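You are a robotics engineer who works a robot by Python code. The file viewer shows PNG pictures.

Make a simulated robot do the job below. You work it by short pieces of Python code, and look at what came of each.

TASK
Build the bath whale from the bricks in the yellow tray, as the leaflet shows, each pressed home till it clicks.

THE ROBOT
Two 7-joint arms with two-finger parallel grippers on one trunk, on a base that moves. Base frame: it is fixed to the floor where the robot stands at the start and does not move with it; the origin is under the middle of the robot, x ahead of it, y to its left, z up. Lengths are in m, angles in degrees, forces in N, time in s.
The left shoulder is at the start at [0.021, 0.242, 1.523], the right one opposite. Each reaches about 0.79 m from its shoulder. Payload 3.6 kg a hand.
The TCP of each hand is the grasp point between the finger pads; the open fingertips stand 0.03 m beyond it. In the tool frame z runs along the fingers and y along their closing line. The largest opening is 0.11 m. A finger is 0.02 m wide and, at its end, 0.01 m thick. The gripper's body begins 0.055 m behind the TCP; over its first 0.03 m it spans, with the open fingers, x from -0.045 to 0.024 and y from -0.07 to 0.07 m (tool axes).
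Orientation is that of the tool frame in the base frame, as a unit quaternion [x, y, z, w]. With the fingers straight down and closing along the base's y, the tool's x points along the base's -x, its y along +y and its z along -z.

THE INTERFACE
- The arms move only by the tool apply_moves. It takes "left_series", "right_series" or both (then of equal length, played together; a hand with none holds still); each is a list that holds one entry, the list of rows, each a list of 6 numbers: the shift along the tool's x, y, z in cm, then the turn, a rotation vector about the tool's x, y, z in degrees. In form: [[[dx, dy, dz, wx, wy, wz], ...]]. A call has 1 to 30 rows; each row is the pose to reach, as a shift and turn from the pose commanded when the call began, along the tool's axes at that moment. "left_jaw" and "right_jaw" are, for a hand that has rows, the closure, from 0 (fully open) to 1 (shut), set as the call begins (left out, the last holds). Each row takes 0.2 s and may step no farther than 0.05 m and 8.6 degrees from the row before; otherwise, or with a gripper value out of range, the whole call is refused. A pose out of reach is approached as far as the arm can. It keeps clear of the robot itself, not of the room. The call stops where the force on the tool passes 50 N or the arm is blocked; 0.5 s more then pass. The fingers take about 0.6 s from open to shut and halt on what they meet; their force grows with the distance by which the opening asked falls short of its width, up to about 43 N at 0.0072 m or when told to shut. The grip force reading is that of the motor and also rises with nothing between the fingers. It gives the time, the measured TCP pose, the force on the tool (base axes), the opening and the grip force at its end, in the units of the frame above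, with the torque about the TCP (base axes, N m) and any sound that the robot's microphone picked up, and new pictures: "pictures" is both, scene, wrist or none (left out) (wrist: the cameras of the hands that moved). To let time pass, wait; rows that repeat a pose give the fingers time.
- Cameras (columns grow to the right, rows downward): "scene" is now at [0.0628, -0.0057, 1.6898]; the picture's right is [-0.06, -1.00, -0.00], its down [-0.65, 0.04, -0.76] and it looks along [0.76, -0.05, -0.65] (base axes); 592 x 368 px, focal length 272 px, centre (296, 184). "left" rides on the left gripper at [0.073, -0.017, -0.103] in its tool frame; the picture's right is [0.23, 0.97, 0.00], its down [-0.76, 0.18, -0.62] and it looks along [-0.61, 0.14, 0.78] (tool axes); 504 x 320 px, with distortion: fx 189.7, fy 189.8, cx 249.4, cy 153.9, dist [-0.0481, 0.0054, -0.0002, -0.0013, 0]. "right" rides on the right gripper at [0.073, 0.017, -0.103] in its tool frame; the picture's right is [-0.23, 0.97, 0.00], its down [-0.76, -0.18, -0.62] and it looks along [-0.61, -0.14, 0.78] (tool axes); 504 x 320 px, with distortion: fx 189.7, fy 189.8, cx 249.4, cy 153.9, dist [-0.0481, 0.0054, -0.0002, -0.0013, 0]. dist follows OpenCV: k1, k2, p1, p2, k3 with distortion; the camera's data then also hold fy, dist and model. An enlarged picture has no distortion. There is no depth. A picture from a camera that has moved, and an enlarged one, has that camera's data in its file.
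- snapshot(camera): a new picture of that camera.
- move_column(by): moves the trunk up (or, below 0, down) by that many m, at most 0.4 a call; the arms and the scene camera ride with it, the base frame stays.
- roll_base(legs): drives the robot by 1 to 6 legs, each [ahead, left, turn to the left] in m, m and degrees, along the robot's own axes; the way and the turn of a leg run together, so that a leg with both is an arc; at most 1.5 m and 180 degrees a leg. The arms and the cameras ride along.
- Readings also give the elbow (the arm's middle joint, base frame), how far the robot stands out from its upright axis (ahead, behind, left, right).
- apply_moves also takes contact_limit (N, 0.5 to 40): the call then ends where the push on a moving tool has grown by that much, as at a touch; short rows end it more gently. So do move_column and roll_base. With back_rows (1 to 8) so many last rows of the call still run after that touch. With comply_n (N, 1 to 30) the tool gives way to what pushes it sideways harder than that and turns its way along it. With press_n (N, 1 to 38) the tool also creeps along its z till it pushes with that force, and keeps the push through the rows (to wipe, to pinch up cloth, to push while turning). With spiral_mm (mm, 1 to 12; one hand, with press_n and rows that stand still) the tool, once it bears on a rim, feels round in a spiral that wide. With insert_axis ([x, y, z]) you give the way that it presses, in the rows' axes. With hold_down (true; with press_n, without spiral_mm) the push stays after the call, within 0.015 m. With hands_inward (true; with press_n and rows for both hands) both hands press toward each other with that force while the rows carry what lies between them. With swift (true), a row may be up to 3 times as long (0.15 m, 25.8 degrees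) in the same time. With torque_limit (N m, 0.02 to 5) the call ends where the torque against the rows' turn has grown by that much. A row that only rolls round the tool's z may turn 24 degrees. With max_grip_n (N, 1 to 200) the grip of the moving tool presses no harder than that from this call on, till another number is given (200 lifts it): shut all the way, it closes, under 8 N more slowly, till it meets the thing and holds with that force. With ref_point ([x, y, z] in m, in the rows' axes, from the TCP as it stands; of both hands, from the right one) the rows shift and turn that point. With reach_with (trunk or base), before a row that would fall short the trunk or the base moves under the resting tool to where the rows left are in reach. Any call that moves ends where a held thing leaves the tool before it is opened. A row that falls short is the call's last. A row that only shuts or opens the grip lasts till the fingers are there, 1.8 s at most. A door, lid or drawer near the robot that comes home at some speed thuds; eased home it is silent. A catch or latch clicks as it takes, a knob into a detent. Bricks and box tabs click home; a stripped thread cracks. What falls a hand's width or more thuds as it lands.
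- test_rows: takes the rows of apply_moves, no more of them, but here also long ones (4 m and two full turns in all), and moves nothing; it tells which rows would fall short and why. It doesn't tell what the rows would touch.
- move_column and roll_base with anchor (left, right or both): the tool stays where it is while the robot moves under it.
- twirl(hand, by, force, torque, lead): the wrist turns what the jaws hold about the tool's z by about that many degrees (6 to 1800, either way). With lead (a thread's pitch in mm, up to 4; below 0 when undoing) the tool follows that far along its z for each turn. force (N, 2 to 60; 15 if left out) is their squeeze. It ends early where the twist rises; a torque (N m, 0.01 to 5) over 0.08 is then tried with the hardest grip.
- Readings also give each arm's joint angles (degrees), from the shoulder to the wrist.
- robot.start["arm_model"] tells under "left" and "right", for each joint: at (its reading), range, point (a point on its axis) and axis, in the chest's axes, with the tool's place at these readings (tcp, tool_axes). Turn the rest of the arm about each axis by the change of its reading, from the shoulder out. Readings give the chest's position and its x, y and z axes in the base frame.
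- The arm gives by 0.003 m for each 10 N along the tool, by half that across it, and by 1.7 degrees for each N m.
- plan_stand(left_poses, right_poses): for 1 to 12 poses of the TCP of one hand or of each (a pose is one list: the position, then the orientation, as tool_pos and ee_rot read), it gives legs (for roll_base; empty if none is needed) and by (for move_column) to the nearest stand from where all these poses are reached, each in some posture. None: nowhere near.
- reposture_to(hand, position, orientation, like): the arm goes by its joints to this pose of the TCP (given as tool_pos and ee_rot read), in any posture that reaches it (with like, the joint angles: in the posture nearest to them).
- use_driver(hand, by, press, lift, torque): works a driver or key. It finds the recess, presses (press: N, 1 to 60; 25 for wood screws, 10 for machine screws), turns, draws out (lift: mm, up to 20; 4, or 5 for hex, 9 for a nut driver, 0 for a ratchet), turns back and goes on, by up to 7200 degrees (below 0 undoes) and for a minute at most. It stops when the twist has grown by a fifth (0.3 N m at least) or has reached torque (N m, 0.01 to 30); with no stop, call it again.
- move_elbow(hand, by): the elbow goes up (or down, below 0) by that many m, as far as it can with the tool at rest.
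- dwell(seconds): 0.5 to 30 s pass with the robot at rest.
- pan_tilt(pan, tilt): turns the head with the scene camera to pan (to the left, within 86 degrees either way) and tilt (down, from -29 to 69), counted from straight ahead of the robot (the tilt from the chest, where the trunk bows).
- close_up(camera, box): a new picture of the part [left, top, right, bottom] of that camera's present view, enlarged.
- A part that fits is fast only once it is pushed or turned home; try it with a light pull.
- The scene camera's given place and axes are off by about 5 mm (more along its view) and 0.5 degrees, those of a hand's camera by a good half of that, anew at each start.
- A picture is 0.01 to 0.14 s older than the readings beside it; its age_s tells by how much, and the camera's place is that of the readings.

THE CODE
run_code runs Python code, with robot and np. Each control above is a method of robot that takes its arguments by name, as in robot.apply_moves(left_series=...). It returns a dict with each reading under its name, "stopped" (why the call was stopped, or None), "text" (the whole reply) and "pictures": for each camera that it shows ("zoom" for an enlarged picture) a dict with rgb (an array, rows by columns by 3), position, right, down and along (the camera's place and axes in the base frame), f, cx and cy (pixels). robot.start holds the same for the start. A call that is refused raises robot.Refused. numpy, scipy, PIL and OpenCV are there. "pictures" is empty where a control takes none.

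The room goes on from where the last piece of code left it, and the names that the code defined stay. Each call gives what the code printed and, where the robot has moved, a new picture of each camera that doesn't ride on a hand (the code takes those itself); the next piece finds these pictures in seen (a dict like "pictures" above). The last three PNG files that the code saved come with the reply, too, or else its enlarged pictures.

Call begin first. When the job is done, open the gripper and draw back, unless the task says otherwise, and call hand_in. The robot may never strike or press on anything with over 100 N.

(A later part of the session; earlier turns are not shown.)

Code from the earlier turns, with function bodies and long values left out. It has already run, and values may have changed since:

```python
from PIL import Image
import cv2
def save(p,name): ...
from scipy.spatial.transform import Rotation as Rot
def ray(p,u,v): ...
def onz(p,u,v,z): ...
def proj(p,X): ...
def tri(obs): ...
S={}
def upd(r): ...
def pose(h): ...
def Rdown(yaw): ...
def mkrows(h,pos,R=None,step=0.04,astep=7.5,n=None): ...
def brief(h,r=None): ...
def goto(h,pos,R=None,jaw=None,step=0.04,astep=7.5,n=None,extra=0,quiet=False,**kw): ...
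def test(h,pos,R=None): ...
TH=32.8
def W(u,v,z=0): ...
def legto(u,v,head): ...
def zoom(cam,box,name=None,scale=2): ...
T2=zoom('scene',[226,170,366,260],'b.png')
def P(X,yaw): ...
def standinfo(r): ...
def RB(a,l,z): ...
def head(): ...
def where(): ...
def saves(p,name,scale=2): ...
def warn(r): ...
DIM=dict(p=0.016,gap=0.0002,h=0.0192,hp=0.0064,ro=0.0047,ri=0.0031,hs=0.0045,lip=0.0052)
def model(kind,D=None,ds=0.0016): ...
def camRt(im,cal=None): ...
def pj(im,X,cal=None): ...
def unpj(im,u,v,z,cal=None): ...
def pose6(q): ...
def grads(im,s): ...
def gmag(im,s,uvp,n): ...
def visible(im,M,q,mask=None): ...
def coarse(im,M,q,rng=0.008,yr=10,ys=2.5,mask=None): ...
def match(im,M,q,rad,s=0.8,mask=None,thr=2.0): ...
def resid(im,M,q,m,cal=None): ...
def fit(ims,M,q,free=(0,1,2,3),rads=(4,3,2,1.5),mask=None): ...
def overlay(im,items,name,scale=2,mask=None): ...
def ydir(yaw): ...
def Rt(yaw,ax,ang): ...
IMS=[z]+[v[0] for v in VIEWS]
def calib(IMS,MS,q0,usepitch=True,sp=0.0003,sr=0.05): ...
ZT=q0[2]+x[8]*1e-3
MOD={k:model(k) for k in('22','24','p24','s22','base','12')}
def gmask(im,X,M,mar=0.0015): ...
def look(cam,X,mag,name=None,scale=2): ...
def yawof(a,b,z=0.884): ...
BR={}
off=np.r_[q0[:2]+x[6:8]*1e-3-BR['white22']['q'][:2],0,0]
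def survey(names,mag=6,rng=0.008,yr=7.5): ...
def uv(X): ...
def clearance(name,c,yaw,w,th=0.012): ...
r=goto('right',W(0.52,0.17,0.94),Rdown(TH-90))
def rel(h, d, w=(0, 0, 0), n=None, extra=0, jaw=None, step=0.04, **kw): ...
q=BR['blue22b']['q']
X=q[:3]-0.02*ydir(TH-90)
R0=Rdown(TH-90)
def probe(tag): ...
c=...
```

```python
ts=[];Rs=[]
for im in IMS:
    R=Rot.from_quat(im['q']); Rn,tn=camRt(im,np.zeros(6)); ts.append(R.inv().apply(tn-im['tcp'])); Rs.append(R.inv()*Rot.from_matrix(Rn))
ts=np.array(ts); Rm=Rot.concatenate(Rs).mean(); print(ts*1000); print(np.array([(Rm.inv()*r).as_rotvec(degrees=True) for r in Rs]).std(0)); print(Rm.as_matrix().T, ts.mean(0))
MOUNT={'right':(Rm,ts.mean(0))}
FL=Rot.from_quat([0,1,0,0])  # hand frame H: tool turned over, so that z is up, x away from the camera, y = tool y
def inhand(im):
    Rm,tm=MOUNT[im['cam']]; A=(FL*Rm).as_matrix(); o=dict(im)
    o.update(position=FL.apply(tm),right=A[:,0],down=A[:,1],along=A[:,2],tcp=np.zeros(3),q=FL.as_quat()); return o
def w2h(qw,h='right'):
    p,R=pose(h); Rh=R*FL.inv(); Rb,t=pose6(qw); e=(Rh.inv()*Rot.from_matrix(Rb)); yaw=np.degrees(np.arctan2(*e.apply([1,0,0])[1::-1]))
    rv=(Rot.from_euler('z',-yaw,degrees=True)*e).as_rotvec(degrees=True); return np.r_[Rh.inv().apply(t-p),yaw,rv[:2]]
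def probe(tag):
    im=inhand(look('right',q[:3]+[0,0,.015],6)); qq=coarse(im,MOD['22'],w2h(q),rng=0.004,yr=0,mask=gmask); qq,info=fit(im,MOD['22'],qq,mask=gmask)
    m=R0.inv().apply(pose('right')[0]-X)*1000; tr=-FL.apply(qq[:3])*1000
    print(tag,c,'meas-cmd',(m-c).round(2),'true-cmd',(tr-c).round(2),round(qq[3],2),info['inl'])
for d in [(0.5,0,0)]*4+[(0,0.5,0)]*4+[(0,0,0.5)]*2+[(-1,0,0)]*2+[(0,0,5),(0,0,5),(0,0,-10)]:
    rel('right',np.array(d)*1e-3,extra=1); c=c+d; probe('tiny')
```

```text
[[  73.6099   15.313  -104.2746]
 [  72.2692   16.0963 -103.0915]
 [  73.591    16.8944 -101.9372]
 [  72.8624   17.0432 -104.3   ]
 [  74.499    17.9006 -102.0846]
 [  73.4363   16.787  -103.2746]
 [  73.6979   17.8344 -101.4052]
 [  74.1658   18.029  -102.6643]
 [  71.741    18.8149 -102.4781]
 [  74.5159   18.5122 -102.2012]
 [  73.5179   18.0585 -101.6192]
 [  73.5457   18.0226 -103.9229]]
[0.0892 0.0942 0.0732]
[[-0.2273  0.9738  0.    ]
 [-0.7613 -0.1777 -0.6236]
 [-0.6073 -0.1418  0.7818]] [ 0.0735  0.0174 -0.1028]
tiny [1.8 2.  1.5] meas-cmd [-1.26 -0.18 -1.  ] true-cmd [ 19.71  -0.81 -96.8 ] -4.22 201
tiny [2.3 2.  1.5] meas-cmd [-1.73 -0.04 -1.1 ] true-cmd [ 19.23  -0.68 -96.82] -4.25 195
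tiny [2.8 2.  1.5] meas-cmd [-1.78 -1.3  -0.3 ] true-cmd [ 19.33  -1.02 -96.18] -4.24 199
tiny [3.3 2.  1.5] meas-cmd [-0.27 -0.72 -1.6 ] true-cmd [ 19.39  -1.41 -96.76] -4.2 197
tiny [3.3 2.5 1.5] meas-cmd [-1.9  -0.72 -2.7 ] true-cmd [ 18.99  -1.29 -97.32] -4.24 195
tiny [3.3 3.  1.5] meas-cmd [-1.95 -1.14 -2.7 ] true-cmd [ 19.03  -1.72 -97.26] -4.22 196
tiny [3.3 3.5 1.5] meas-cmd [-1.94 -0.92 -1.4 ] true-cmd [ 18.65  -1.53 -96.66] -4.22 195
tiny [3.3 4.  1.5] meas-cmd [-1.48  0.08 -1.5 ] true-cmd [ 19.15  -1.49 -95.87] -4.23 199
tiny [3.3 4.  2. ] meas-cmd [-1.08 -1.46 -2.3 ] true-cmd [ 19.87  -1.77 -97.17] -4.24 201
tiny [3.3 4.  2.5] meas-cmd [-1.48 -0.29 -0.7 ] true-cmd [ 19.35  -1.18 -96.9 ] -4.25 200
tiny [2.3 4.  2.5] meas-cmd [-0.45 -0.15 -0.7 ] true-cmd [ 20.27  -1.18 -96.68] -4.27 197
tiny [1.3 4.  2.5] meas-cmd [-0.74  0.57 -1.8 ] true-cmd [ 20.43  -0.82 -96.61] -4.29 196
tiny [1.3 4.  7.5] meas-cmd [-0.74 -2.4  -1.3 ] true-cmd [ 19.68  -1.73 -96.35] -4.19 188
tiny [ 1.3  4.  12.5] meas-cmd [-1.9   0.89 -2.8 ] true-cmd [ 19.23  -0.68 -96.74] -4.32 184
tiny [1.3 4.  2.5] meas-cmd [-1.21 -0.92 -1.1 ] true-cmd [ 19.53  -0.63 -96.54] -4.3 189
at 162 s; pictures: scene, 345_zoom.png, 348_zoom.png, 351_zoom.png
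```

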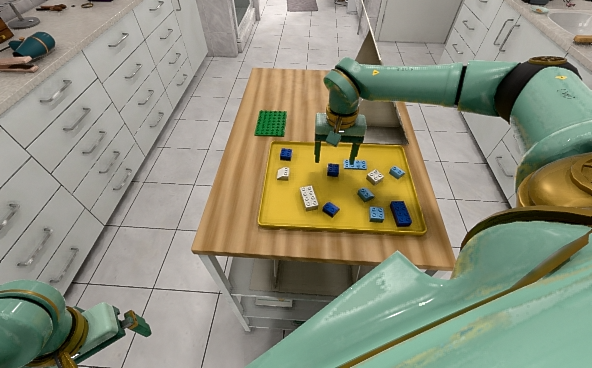

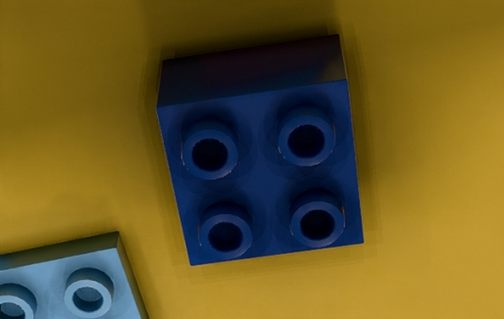

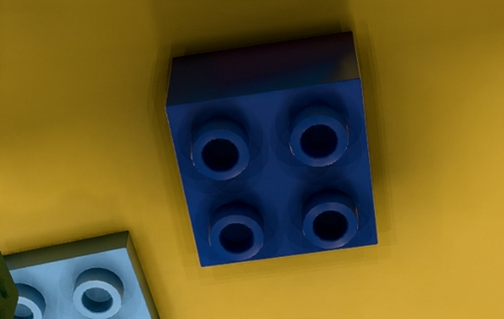

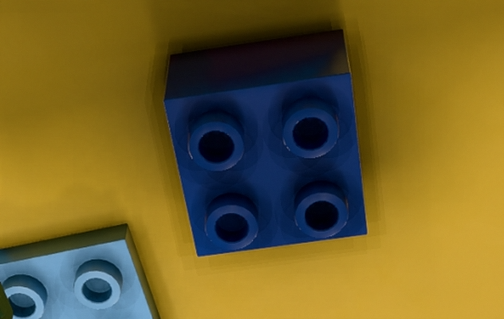

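```python
def relH(d,w=(0,0,0),**kw):
    r=rel('right',FL.apply(np.array(d,float)),FL.apply(np.array(w,float)),**kw); warn(r); return r
def h2w(X):
    p,R=pose('right'); return p+(R*FL.inv()).apply(np.array(X,float)[:3])
def jawof(w): return float(1-(w+0.0005)/0.11)
def measure(M,qh,mag=5,rng=0.005,yr=0,free=(0,1,2,3),name=None,mask=None,im=None):
    mask=mask or gmask
    if im is None: im=inhand(look('right',h2w(np.array(qh[:3])+[0,0,M['h']*0.7]),mag))
    qq=coarse(im,M,qh,rng=rng,yr=yr,mask=mask) if rng else np.array(qh,float)
    qq,info=fit(im,M,qq,free=free,rads=(6,4,3,2,1.5) if rng else (4,3,2,1.5),mask=mask)
    if name: overlay(im,[(M,qq)],name,mask=mask)
    return qq,info,im
def fq(q): return '[%.2f %.2f %.2f mm | yaw %.2f | tilt %.2f %.2f]'%(q[0]*1e3,q[1]*1e3,q[2]*1e3,q[3],q[4],q[5])
def align(qh,want,**kw):
    """move the hand so that a fixed thing now at qh (hand frame) comes to lie at want"""
    R1,t1=pose6(qh); R2,t2=pose6(want); Rm=R1@R2.T; d=t1-Rm@t2
    return relH(d,Rot.from_matrix(Rm).as_rotvec(degrees=True),**kw)
def wrap(a): return (a+180)%360-180
def hover(name,yaw,w,xoff=0.0,hz=0.075):
    """yaw: tool yaw (absolute, near a multiple of 90 from the brick's); xoff: brick centre in hand x"""
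    b=BR[name]; M=MOD[b['kind']]; k=round(wrap(b['q'][3]-yaw)/90)*90; yaw=b['q'][3]-k
    X=b['q'][:3]-xoff*ydir(yaw)+[0,0,hz]
    r=goto('right',X+[0,0,0.03],Rdown(yaw),jaw=jawof(w),quiet=True); warn(r)
    r=goto('right',X,Rdown(yaw),extra=2,quiet=True); warn(r)
    want=np.array([xoff,0,-hz,k,0,0]); g=w2h(b['q'])
    for it in range(3):
        qh,info,im=measure(M,g,mag=4.5 if M['a']<0.02 else 3.3,rng=0.006 if it==0 else 0.002,yr=2.5 if it==0 else 0,name='a.png'); print(fq(qh),info)
        e=qh-want; e[3]=wrap(e[3])
        if np.abs(e[:2]).max()<0.0007 and np.abs(e[3:]).max()<0.35: break
        assert info['inl']>0.5*info['nv'] and np.abs(e[:3]).max()<0.01
        align(qh,want,extra=2); g=want.copy(); g[4:]=w2h(b['q'])[4:]
    G.update(name=name,want=want,qh=qh,M=M,im=im); return qh
G={}
hover('tail',TH-90,0.074)
im=G['im']; w=im['w']/2
I=overlay(im,[(G['M'],G['qh'])],None,mask=gmask)
im2=inhand(look('right',h2w([0,0,-0.03]),2)); I=cv2.resize(im2['rgb'],None,fx=2,fy=2,interpolation=cv2.INTER_CUBIC)
for a in pj(im2,np.array([[x,s*y,zz] for x in(-.01,0,.01) for s in(-1,1) for y in (w,) for zz in(-0.03,-0.02)])): cv2.circle(I,tuple(int(round(b)) for b in (a+0.5)*2-0.5),2,(255,0,0),-1)
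Image.fromarray(I).save('b.png'); print(w)
```

```text
[1.21 -0.55 -74.18 mm | yaw 89.65 | tilt 0.16 -0.04] {'n': 373, 'nv': 390, 'med': 0.21, 'inl': 338}
[-1.17 -0.36 -73.43 mm | yaw 90.23 | tilt -0.10 -0.05] {'n': 370, 'nv': 390, 'med': 0.21, 'inl': 340}
[0.19 0.88 -75.33 mm | yaw 89.72 | tilt 0.16 -0.04] {'n': 375, 'nv': 390, 'med': 0.2, 'inl': 340}
0.0373
at 166 s; pictures: scene, a.png, b.png
```

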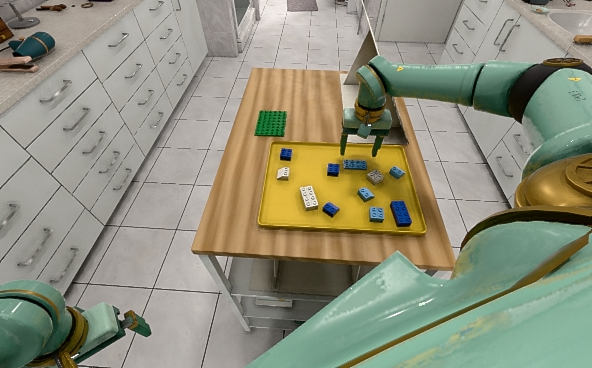

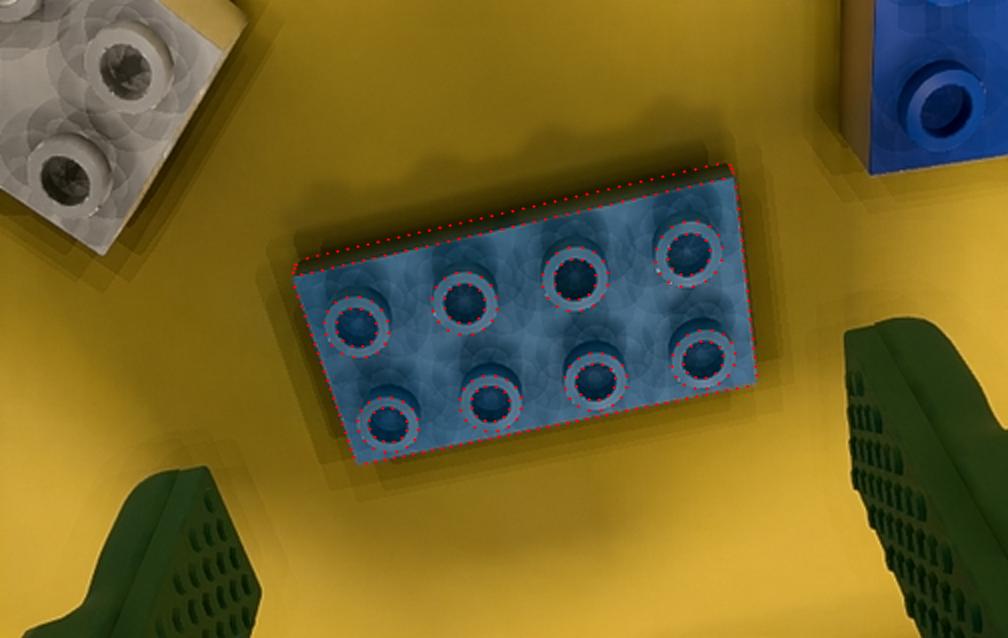

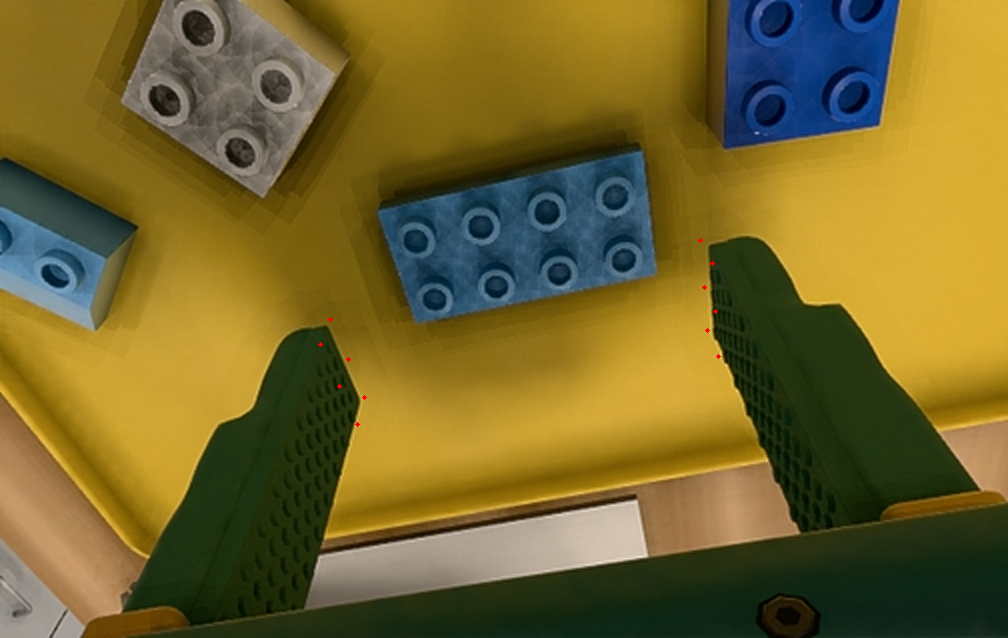

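```python
Rr,tt=camRt(im2)
for (a,b),s in [((325,325),-1),((360,400),-1),((709,246),1),((714,325),1)]:
    d=Rr@np.array([(a/2-.25-im2['cx'])/im2['f'],(b/2-.25-im2['cy'])/im2['f'],1]); print((tt+d*(s*w-tt[1])/d[1])*1000)
relH([0,0,-0.033],step=0.012,contact_limit=4,extra=1); brief('right')
g=G['want'].copy(); g[2]=-0.042; g[4:]=w2h(BR['tail']['q'])[4:]
qh,info,im=measure(G['M'],g,mag=3,rng=0.003); print(fq(qh),info)
relH([qh[0],qh[1],0],extra=1)
r=relH([0,0,-0.016],step=0.001,contact_limit=2.5); brief('right')
g[2]=-0.03
qh,info,im=measure(G['M'],g,mag=2.7,rng=0.003,name='a.png'); print(fq(qh),info)
```

```text
[-10.7035 -37.3    -26.1973]
[  8.7769 -37.3    -27.1449]
[-12.5201  37.3    -21.5252]
[  3.9811  37.3    -21.6732]
right pos [0.6315 0.0058 0.9082] z [ 0.  0. -1.] yaw -57.23 F [-0.7, -0.1, 0.9] w 0.0746 gf 0.1 stop None
[-1.03 0.78 -43.19 mm | yaw 89.74 | tilt 0.00 0.00] {'n': 372, 'nv': 390, 'med': 0.2, 'inl': 345}
   !! ["stopped in row 16 (right hand): the force on the tool changed by as much as was asked; the commanded pose now lies on the row's line, as far along as the tool got"]
right pos [0.6324 0.0081 0.8941] z [-0.0025  0.0037 -1.    ] yaw -57.49 F [-1.2, 0.8, 0.6] w 0.0746 gf 0.0 stop stopped in row 16 (right hand): the force on the tool changed by as much as was asked; the commanded pose now lies on the row's line, as far along as the tool got
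[0.49 -0.20 -28.97 mm | yaw 89.80 | tilt 0.00 0.00] {'n': 376, 'nv': 390, 'med': 0.27, 'inl': 351}
at 171 s; pictures: scene, a.png
```

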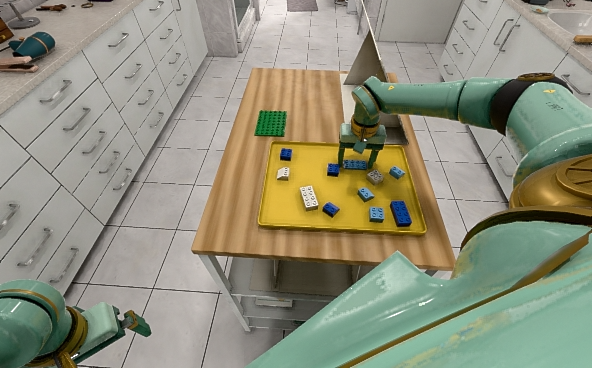

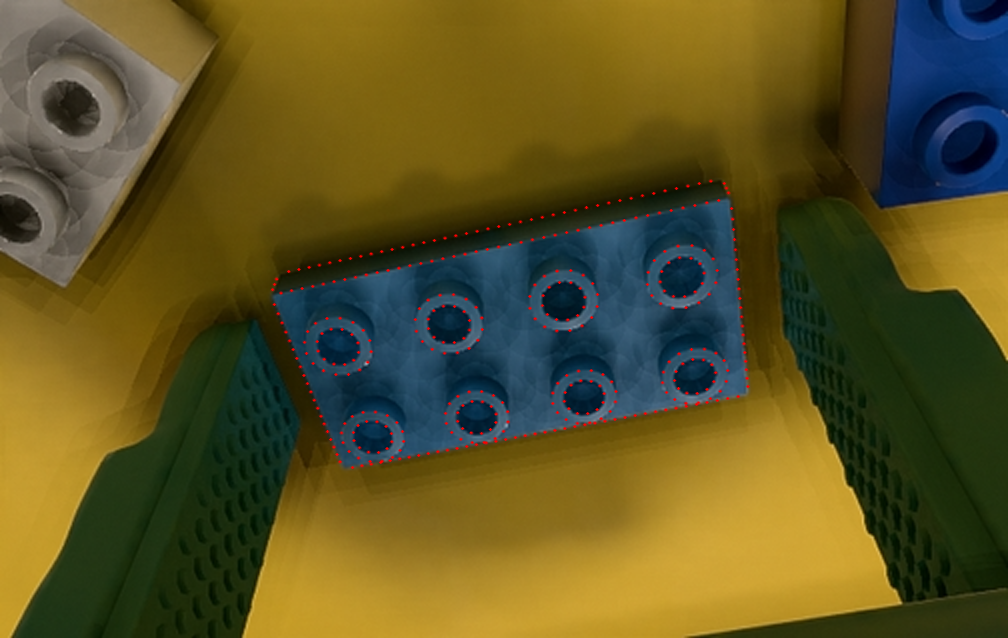

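```python
TIP=-0.029
relH([0,0,0.001],extra=1)
r=relH([0,0,0],n=1,extra=5,jaw=1,max_grip_n=25); brief('right')
qh1,info,im=measure(G['M'],qh,mag=2.7,rng=0.002,free=(0,1,2,3,4,5)); print(fq(qh1),info)
relH([0,0,0.02],step=0.007); relH([0,0,0.05],step=0.02,extra=1); brief('right')
qh2,info,im=measure(G['M'],qh1,mag=2.7,rng=0.002,free=(0,1,2,3,4,5),name='a.png'); print(fq(qh2),info)
```

```text
right pos [0.6326 0.007  0.8959] z [ 0.  0. -1.] yaw -57.39 F [-0.7, 0.1, 2.2] w 0.0628 gf 24.5 stop None
[0.96 0.30 -30.98 mm | yaw 89.81 | tilt -0.58 0.06] {'n': 364, 'nv': 375, 'med': 0.18, 'inl': 342}
right pos [0.6317 0.0074 0.9635] z [-0.0025  0.0037 -1.    ] yaw -57.49 F [0.9, -0.5, 0.0] w 0.0628 gf 24.1 stop None
[0.86 0.30 -31.13 mm | yaw 89.84 | tilt 0.42 -0.00] {'n': 368, 'nv': 375, 'med': 0.18, 'inl': 345}
at 176 s; pictures: scene, a.png
```

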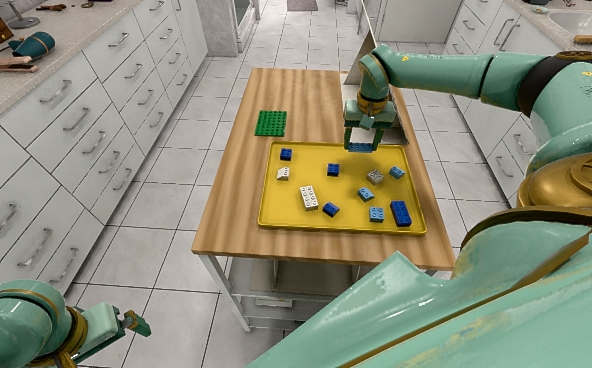

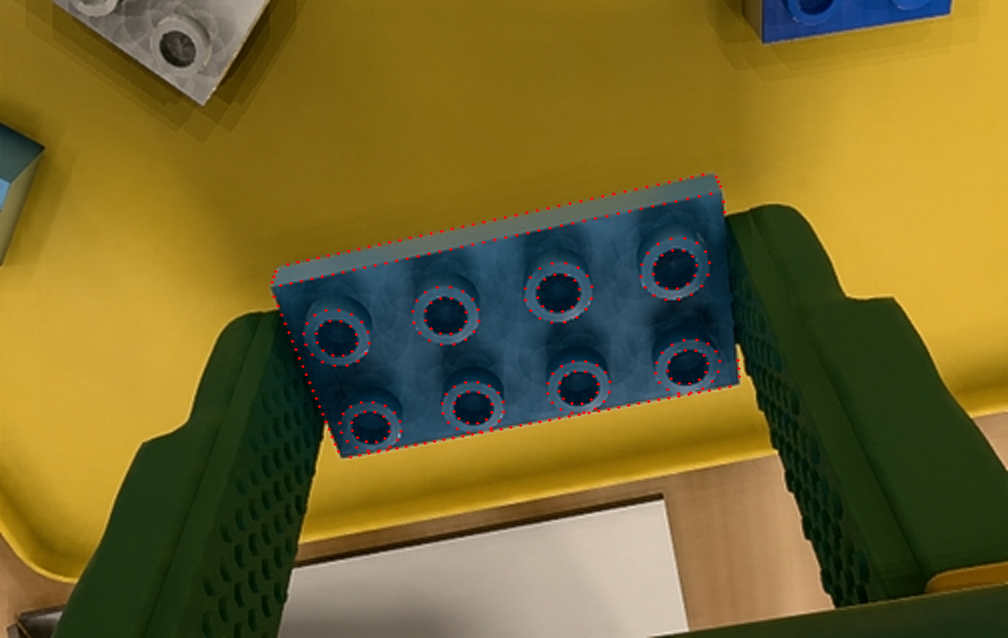

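```python
ZTAB=0.8612
def stage(u,v,yaw,w):
    name=G['name']; M=G['M']; qh=G['held']
    p,R=pose('right')
    r=goto('right',np.r_[p[:2],0.975],quiet=True); warn(r)
    X=W(u,v,0.975)-qh[0]*ydir(yaw)
    t=robot.test_rows(right_series=[mkrows('right',np.r_[X[:2],0.895],Rdown(yaw))])['text']; assert 'every row' in t,t
    r=goto('right',X,Rdown(yaw),step=0.03,extra=1,quiet=True); warn(r)
    X[2]=ZTAB-qh[2]+0.007
    r=goto('right',X,Rdown(yaw),step=0.02,extra=2,quiet=True); warn(r); brief('right')
    r=rel('right',[0,0,0.013],step=0.001,contact_limit=2.5); brief('right'); assert S['stopped']
    rel('right',[0,0,0],n=1,extra=3,jaw=jawof(w))
    relH([0,0,0.04],step=0.012,extra=1)
    g=np.array(qh,float); g[2]-=0.04; g[4:]=0
    q2,info,im=measure(M,g,mag=3,rng=0.003,name='a.png'); print('left at',fq(q2),info)
    p,R=pose('right'); hy=np.degrees(np.arctan2(*(-R.apply([1,0,0]))[1::-1]))
    BR[name]['q']=np.r_[h2w(q2)[:2],ZTAB,hy+q2[3]]; print(name,uv(BR[name]['q']),wrap(BR[name]['q'][3]-TH))
    relH([0,0,0.04])
G['held']=qh2
stage(0.52,0.125,TH-90,0.074)
```

```text
right pos [0.805  0.317  0.9012] z [ 0.001   0.0018 -1.    ] yaw -57.39 F [0.2, 0.1, -0.5] w 0.0628 gf 24.2 stop None
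right pos [0.8049 0.3186 0.892 ] z [ 0.001   0.0018 -1.    ] yaw -57.39 F [-0.2, 0.2, -0.1] w 0.0628 gf 24.7 stop stopped in row 10 (right hand): the force on the tool changed by as much as was asked; the commanded pose now lies on the row's line, as far along as the tool got
left at [0.15 -1.73 -70.29 mm | yaw 89.92 | tilt 0.00 0.00] {'n': 376, 'nv': 390, 'med': 0.19, 'inl': 340}
tail [0.5224 0.1216 0.8612] -0.2683285190885272
at 187 s; pictures: scene, a.png
```

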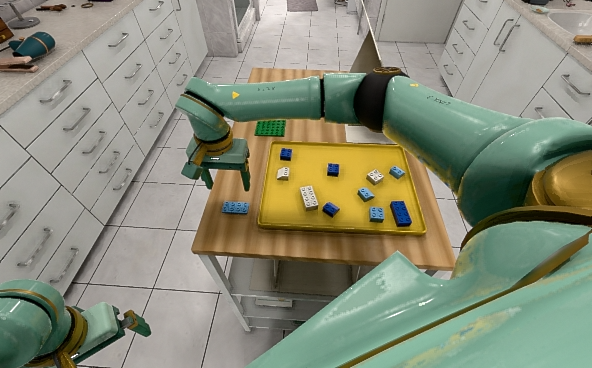

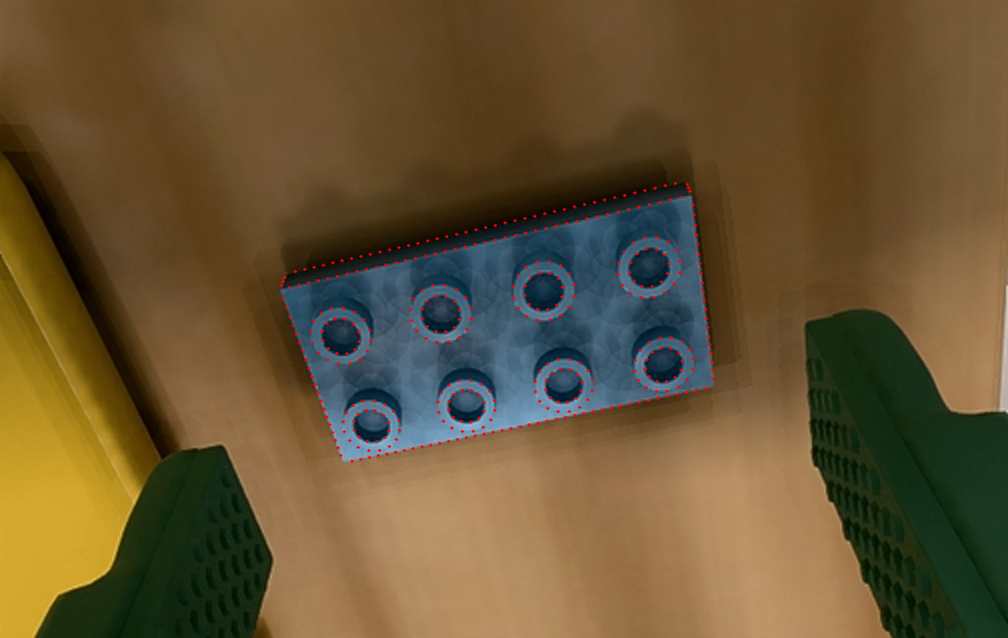

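```python
def grab(tip=0.007,force=25,lift=0.07):
    M=G['M']; want=G['want'].copy(); qh=G['qh']; b=BR[G['name']]; mag=4 if M['a']<0.02 else 2.7
    z1=TIP-M['h']-0.007   # tips just over the studs
    z1=min(z1,TIP-tip-0.006)
    relH([qh[0]-want[0],qh[1]-want[1],qh[2]-z1],step=0.01,extra=2); assert not S['stopped']
    g=want.copy(); g[2]=z1; g[4:]=w2h(b['q'])[4:]
    qh,info,im=measure(M,g,mag=mag,rng=0.003); print('over',fq(qh),info); assert info['inl']>0.5*info['nv']
    relH([qh[0]-want[0],qh[1]-0.0003,0],extra=1)
    relH([0,0,qh[2]-(TIP-tip)],step=0.004,contact_limit=4,extra=1); assert not S['stopped']
    g[2]=TIP-tip; g[4:]=w2h(b['q'])[4:]
    qh,info,im=measure(M,g,mag=mag,rng=0.002); print('down',fq(qh),info)
    e=np.array([qh[0]-want[0],qh[1]-0.0003,qh[2]-g[2]])
    if np.abs(e).max()>0.0007 and np.abs(e).max()<0.003 and info['inl']>0.5*info['nv']: relH(e,extra=1)
    relH([0,0,0],n=1,extra=5,jaw=1,max_grip_n=force); brief('right')
    relH([0,0,0.02],step=0.007); relH([0,0,lift-0.02],step=0.02,extra=1)
    g[4:]=0
    qh,info,im=measure(M,g,mag=mag,rng=0.003,free=(0,1,2,3,4,5),name='a.png'); print('held',fq(qh),info,S['right_grip_width'])
    G['held']=qh; return qh
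goto('right',W(0.35,0.16,1.0),Rdown(TH-120),quiet=True)
hover('slopeA',TH-148,0.044,xoff=0.002)
grab()
```

```text
[3.48 0.17 -71.06 mm | yaw -0.21 | tilt 0.41 0.01] {'n': 164, 'nv': 196, 'med': 0.29, 'inl': 140}
[0.57 -1.20 -74.74 mm | yaw -0.15 | tilt 0.16 0.04] {'n': 167, 'nv': 196, 'med': 0.29, 'inl': 145}
[1.02 1.10 -75.36 mm | yaw 0.46 | tilt -0.13 0.22] {'n': 167, 'nv': 196, 'med': 0.26, 'inl': 145}
over [2.05 -1.54 -53.30 mm | yaw -0.04 | tilt -0.09 -0.35] {'n': 165, 'nv': 196, 'med': 0.32, 'inl': 138}
down [1.98 -0.23 -36.35 mm | yaw -0.04 | tilt -0.05 -0.51] {'n': 168, 'nv': 196, 'med': 0.27, 'inl': 152}
right pos [0.5569 0.0889 0.9018] z [ 0.0061  0.0016 -1.    ] yaw -114.75 F [1.3, -0.3, 2.0] w 0.0305 gf 25.1 stop None
held [1.64 0.34 -36.31 mm | yaw -0.09 | tilt -0.24 -0.32] {'n': 146, 'nv': 177, 'med': 0.17, 'inl': 127} 0.0305
at 202 s; pictures: scene, a.png
```

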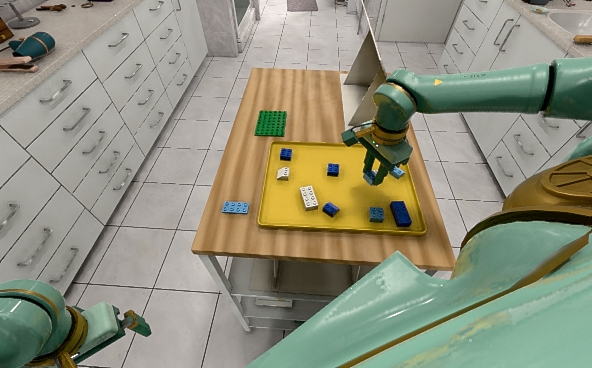

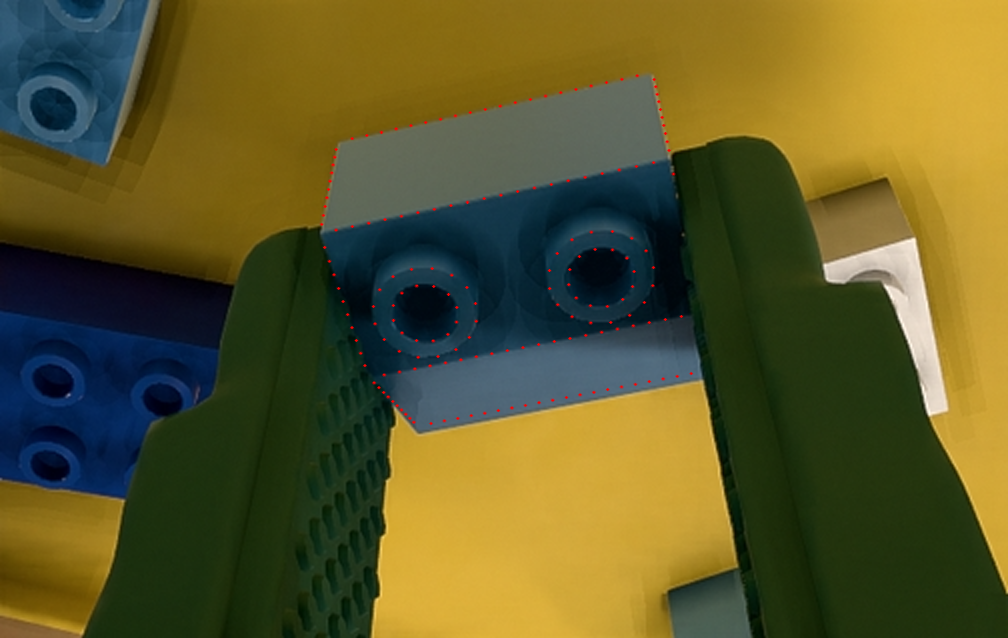

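```python
DIM['lip']=0.0064; MOD['s22']=model('s22'); G['M']=MOD['s22']
stage(0.515,0.213,TH-90,0.044)
goto('right',W(0.3,0.2,1.0),Rdown(TH-120),quiet=True)
hover('slopeB',TH-137,0.042,xoff=0.002)
print(uv(S['right_elbow']),clearance('slopeB',BR['slopeB']['q'][:3]-0.002*ydir(BR['slopeB']['q'][3]),BR['slopeB']['q'][3],0.042))
saves(look('right',h2w([0,0,-0.075]),1.8),'b.png')
```

```text
right pos [0.845  0.2384 0.9023] z [ 0.0018 -0.001  -1.    ] yaw -57.23 F [0.4, 1.4, 1.1] w 0.0305 gf 24.8 stop None
right pos [0.8432 0.2384 0.8979] z [ 0.0018 -0.001  -1.    ] yaw -57.23 F [-0.6, 0.5, 1.5] w 0.0305 gf 25.2 stop stopped in row 8 (right hand): the force on the tool changed by as much as was asked; the commanded pose now lies on the row's line, as far along as the tool got
left at [-0.04 0.46 -75.53 mm | yaw -0.06 | tilt 0.00 0.00] {'n': 195, 'nv': 196, 'med': 0.24, 'inl': 183}
slopeA [0.5137 0.2113 0.8612] -90.08657288683483
[0.83 0.42 -71.58 mm | yaw 0.17 | tilt 0.23 0.11] {'n': 188, 'nv': 196, 'med': 0.22, 'inl': 163}
[1.29 -0.74 -75.70 mm | yaw 0.21 | tilt -0.07 -0.09] {'n': 189, 'nv': 196, 'med': 0.24, 'inl': 173}
[1.78 -0.03 -75.26 mm | yaw 0.20 | tilt -0.07 -0.09] {'n': 187, 'nv': 196, 'med': 0.22, 'inl': 163}
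[-0.0644  0.0744  1.2495] ('white22', np.float64(37.6), 'u', np.float64(0.066), np.float64(0.126), 'v', np.float64(0.233), np.float64(0.295))
at 219 s; pictures: scene, a.png, b.png
```

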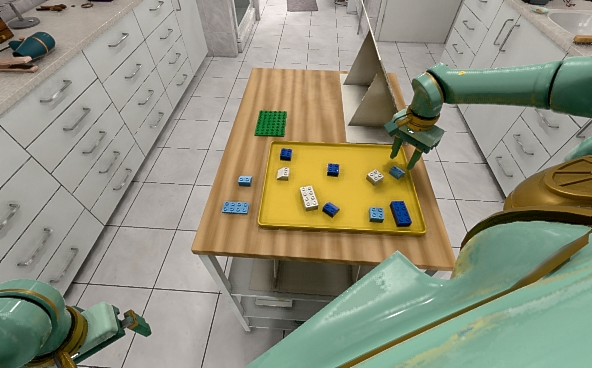

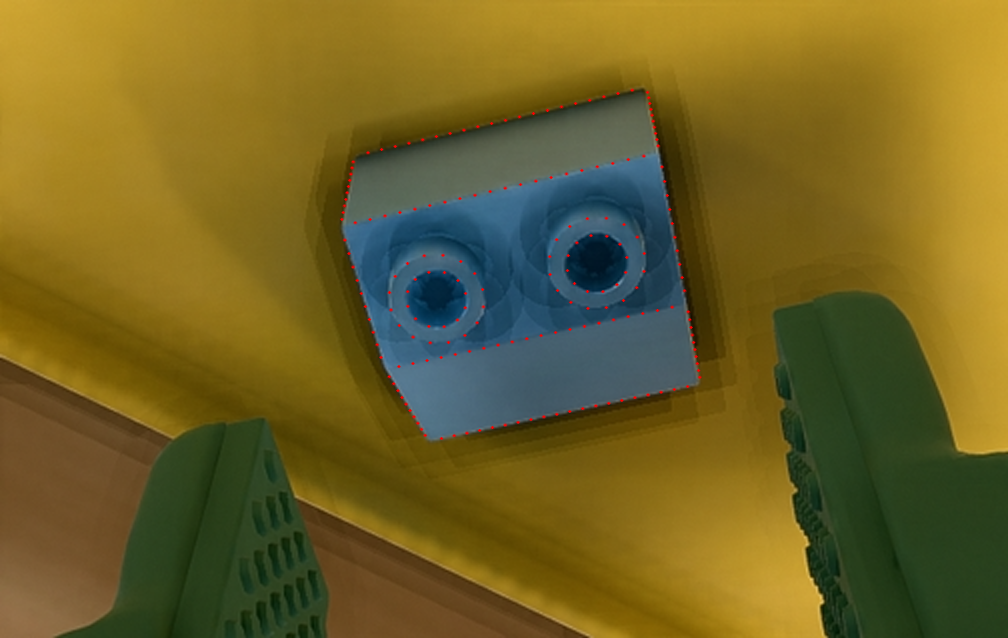

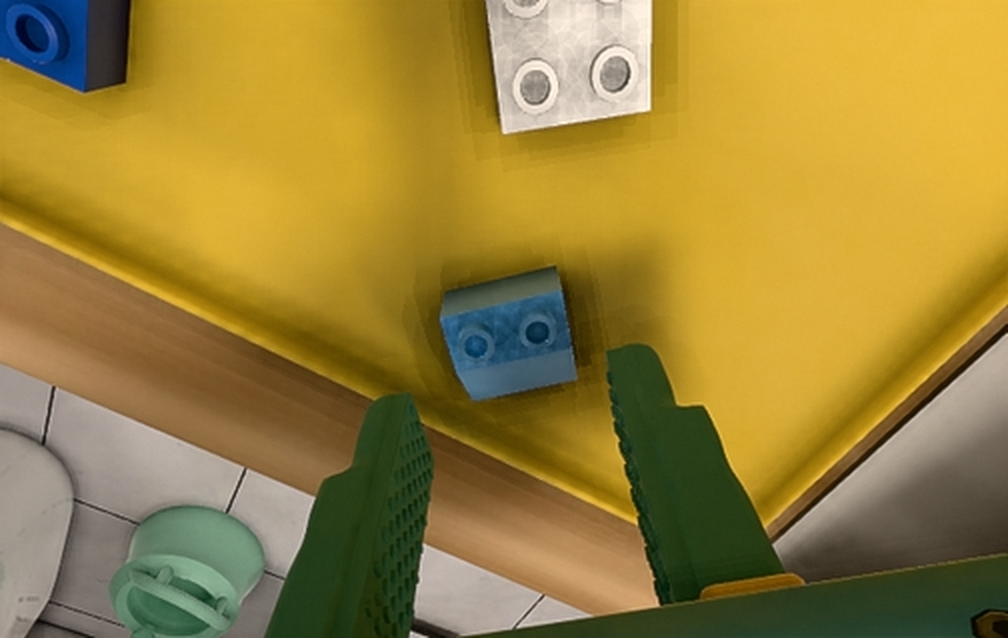

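```python
im=look('right',h2w([0,0,-0.075]),1.8)
us=[]
for a,b in [(10,210),(350,375),(620,512)]:
    for zz in (ZT+0.008,ZT+0.015): X=uv(unpj(im,a/2,b/2,zz)); print(X); us.append(X[0])
if max(us)<0.0625:
    grab(); stage(0.51,0.258,TH-90,0.044)
```

```text
[0.0628 0.1424 0.8734]
[0.0668 0.1458 0.8804]
[0.0634 0.2307 0.8734]
[0.0673 0.2305 0.8804]
[0.0619 0.328  0.8734]
[0.066  0.3238 0.8804]
at 219 s; pictures: 445_zoom.png
```

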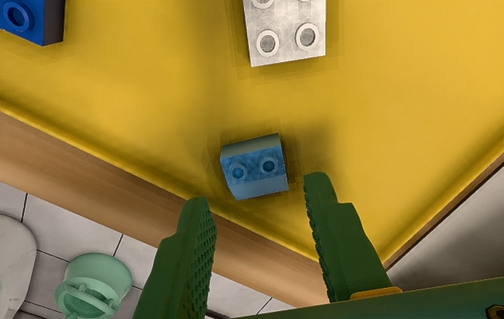

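```python
X=onz(T2,600/2,694/2,ZT+0.012)+off[:3]; print(uv(X))
hover('slopeB',TH-137,0.038,xoff=0.0045)
print(S['right_grip_width'],clearance('slopeB',BR['slopeB']['q'][:3]-0.0045*ydir(BR['slopeB']['q'][3]),BR['slopeB']['q'][3],S['right_grip_width']))
grab(tip=0.008); stage(0.51,0.258,TH-90,0.044)
```

```text
[0.0612 0.2207 0.8774]
[4.71 1.93 -76.37 mm | yaw 0.77 | tilt 0.04 -0.32] {'n': 185, 'nv': 196, 'med': 0.24, 'inl': 163}
[3.89 -0.17 -75.35 mm | yaw -0.11 | tilt 0.05 0.25] {'n': 189, 'nv': 196, 'med': 0.27, 'inl': 162}
0.0386 ('white22', np.float64(35.2), 'u', np.float64(0.069), np.float64(0.127), 'v', np.float64(0.232), np.float64(0.292))
over [4.22 0.42 -54.47 mm | yaw -0.09 | tilt 0.14 0.18] {'n': 193, 'nv': 196, 'med': 0.3, 'inl': 155}
down [5.32 -0.53 -36.60 mm | yaw -0.12 | tilt 0.05 0.25] {'n': 194, 'nv': 196, 'med': 0.25, 'inl': 138}
right pos [ 0.524  -0.0314  0.9015] z [ 0.0009 -0.0044 -1.    ] yaw -103.4 F [-0.9, -0.1, 0.3] w 0.0302 gf 25.5 stop None
held [4.44 0.39 -35.85 mm | yaw -0.28 | tilt -0.12 0.39] {'n': 158, 'nv': 168, 'med': 0.26, 'inl': 117} 0.0302
right pos [0.8654 0.202  0.905 ] z [ 0.0027  0.0008 -1.    ] yaw -56.82 F [0.2, -0.3, 0.2] w 0.0302 gf 24.8 stop None
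right pos [0.8666 0.1993 0.8977] z [ 0.0018 -0.001  -1.    ] yaw -56.82 F [0.3, 0.8, -0.4] w 0.0302 gf 24.6 stop stopped in row 11 (right hand): the force on the tool changed by as much as was asked; the commanded pose now lies on the row's line, as far along as the tool got
left at [4.78 -0.22 -75.50 mm | yaw -0.22 | tilt 0.00 0.00] {'n': 195, 'nv': 196, 'med': 0.23, 'inl': 183}
slopeB [0.5109 0.2586 0.8612] -89.99155354048686
at 240 s; pictures: scene, a.png
```

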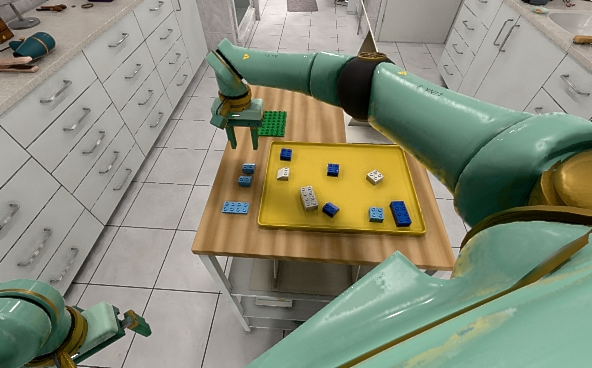

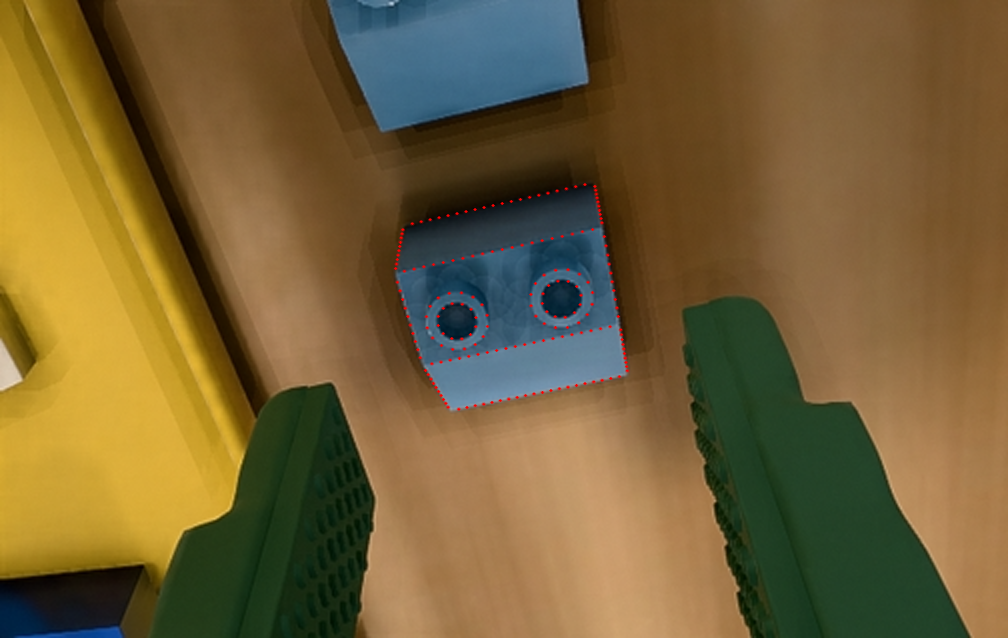

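```python
goto('right',W(0.3,0.2,1.0),Rdown(TH-120),quiet=True)
hover('white22',TH-141,0.044); grab(); stage(0.52,0.167,TH-90,0.044)
```

```text
[2.24 0.29 -75.59 mm | yaw 89.81 | tilt 0.35 -0.11] {'n': 213, 'nv': 232, 'med': 0.25, 'inl': 196}
[-0.10 -0.84 -74.88 mm | yaw 90.24 | tilt -0.32 -0.05] {'n': 218, 'nv': 232, 'med': 0.31, 'inl': 188}
[-0.78 -0.59 -75.46 mm | yaw 89.86 | tilt -0.19 0.13] {'n': 212, 'nv': 232, 'med': 0.26, 'inl': 190}
over [0.25 1.63 -53.41 mm | yaw 89.95 | tilt 0.25 -0.04] {'n': 217, 'nv': 232, 'med': 0.25, 'inl': 179}
down [0.95 -0.69 -36.48 mm | yaw 89.91 | tilt 0.25 -0.04] {'n': 218, 'nv': 232, 'med': 0.23, 'inl': 178}
right pos [0.5645 0.0223 0.9016] z [-0.0009 -0.0056 -1.    ] yaw -108.8 F [0.2, 0.2, 1.0] w 0.0305 gf 24.0 stop None
held [0.27 0.35 -36.03 mm | yaw 89.88 | tilt 0.57 0.01] {'n': 198, 'nv': 214, 'med': 0.23, 'inl': 168} 0.0305
right pos [0.8269 0.2794 0.9049] z [-0.0062  0.0011 -1.    ] yaw -57.39 F [0.4, 0.0, 0.7] w 0.0305 gf 24.6 stop None
right pos [0.8252 0.2792 0.8979] z [-0.0062  0.0011 -1.    ] yaw -57.39 F [-0.8, 0.2, 0.0] w 0.0305 gf 24.2 stop stopped in row 10 (right hand): the force on the tool changed by as much as was asked; the commanded pose now lies on the row's line, as far along as the tool got
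left at [-0.09 1.62 -75.80 mm | yaw 89.84 | tilt 0.00 0.00] {'n': 224, 'nv': 232, 'med': 0.21, 'inl': 211}
white22 [0.5197 0.1638 0.8612] -0.18622301787343076
at 266 s; pictures: scene, a.png
```

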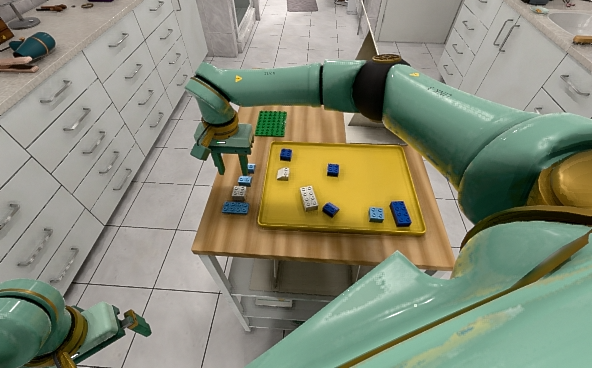

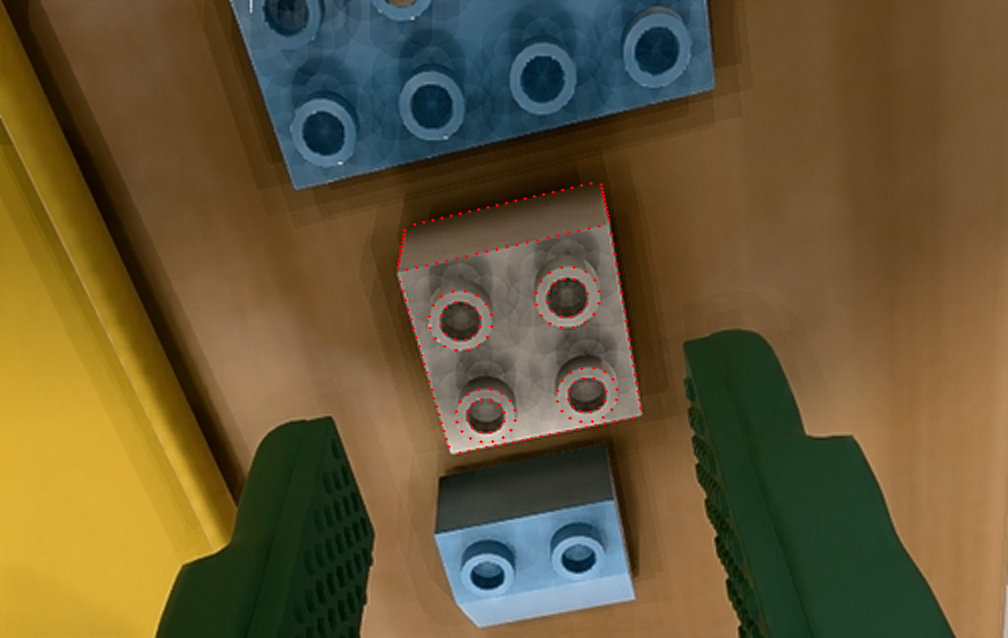

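```python
goto('right',W(0.3,0.15,1.0),Rdown(TH-90),quiet=True)
hover('blue24',TH-83,0.042); print(S['right_joint angles']); grab(); stage(0.52,0.063,TH-90,0.044)
```

```text
[-0.70 0.57 -77.32 mm | yaw -0.22 | tilt -0.10 -0.05] {'n': 376, 'nv': 384, 'med': 0.18, 'inl': 345}
[59.2, 97.1, -92.8, 120.9, -124.1, 65.7, -138.4]
over [-0.19 0.32 -53.64 mm | yaw -0.22 | tilt -0.10 -0.05] {'n': 381, 'nv': 384, 'med': 0.22, 'inl': 347}
down [0.41 -0.08 -37.13 mm | yaw -0.24 | tilt -0.10 -0.05] {'n': 376, 'nv': 384, 'med': 0.24, 'inl': 343}
right pos [0.4625 0.093  0.9007] z [-0.0018  0.0008 -1.    ] yaw -50.05 F [0.2, 0.9, 2.2] w 0.0305 gf 22.6 stop None
held [-0.70 0.40 -36.09 mm | yaw 0.02 | tilt 0.25 -0.16] {'n': 349, 'nv': 357, 'med': 0.21, 'inl': 313} 0.0305
right pos [0.7684 0.3645 0.9049] z [ 0.0045 -0.0002 -1.    ] yaw -57.13 F [0.3, 0.4, -0.2] w 0.0305 gf 22.7 stop None
right pos [0.7693 0.3636 0.8968] z [ 0.0045 -0.0002 -1.    ] yaw -57.13 F [-0.1, 0.4, -0.1] w 0.0305 gf 23.1 stop stopped in row 9 (right hand): the force on the tool changed by as much as was asked; the commanded pose now lies on the row's line, as far along as the tool got
left at [-0.94 0.43 -76.08 mm | yaw -0.09 | tilt 0.00 0.00] {'n': 379, 'nv': 384, 'med': 0.24, 'inl': 345}
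blue24 [0.5196 0.0603 0.8612] -90.01479250834421
at 289 s; pictures: scene, a.png
```

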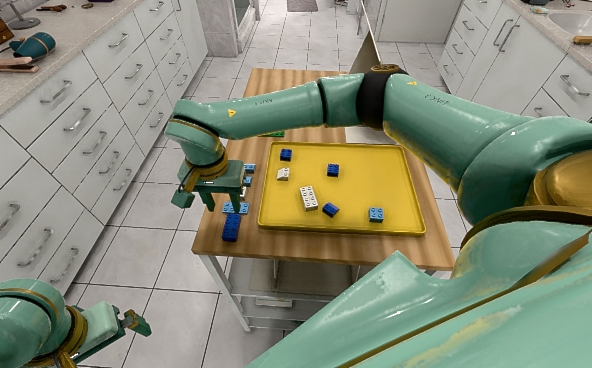

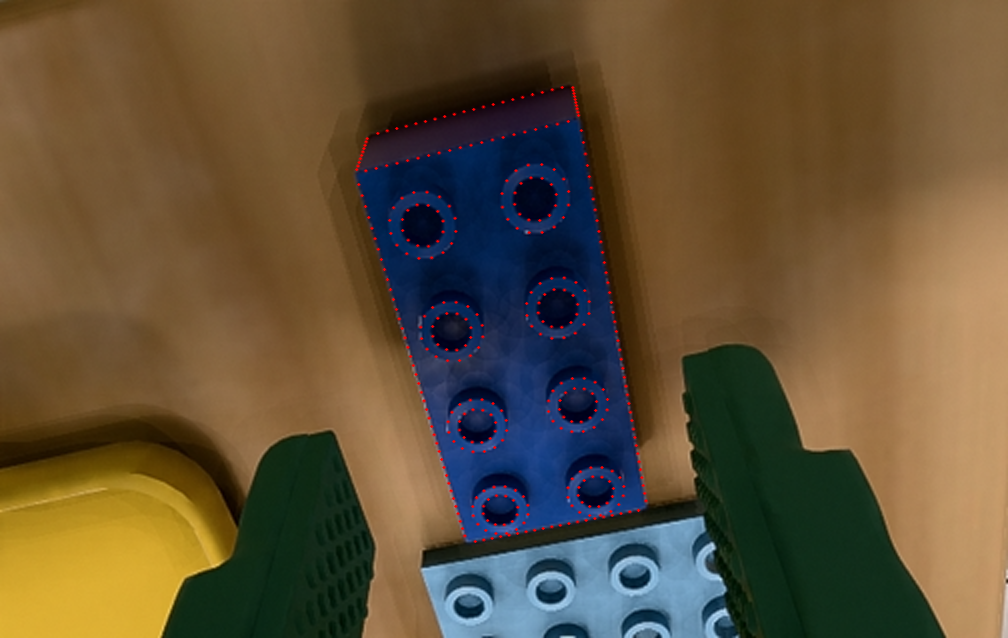

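```python
p,R=pose('right'); goto('right',np.r_[p[:2],1.02],quiet=True)
goto('right',RB(0.33,-0.22,1.0),Rdown(head()-30))
for i in range(2):
    r=upd(robot.move_column(by=0.12)); warn(r); print(uv(S['left_elbow']),uv(S['left_tool_pos']),uv(S['right_elbow']),uv(S['right_tool_pos']),S['stands out'])
r=upd(robot.roll_base(legs=[legto(-0.36,-0.36,head())])); where(); warn(r)
print(uv(S['left_elbow']),uv(S['left_tool_pos']),uv(S['right_elbow']),uv(S['right_tool_pos']))
r=upd(robot.pan_tilt(pan=60,tilt=35)); saves(r['pictures']['scene'],'a.png',1.5)
r=upd(robot.pan_tilt(pan=-10,tilt=45))
```

```text
right pos [0.6171 0.2764 0.9995] z [-0.0011  0.0071 -1.    ] yaw -49.13 F [0.0, 0.6, 0.0] w 0.0441 gf 0.1 stop None
[ 0.7982 -0.4307  1.2762] [ 0.6653 -0.2066  1.0367] [0.0512 0.1286 1.3548] [0.343  0.0553 1.1178] [0.391, 0.317, 0.524, 0.533]
[ 0.7966 -0.4271  1.4045] [ 0.665  -0.2084  1.1579] [0.0506 0.1249 1.4826] [0.3435 0.0551 1.238 ] [0.39, 0.317, 0.522, 0.531]
base uv [-0.3792 -0.3614] rel head -52.0 stop None out [0.395, 0.32, 0.516, 0.547]
[ 0.1177 -0.4631  1.4084] [-0.0209 -0.2163  1.1573] [-0.6204  0.1098  1.4861] [-0.3457  0.0424  1.2369]
at 305 s; pictures: scene, a.png
```

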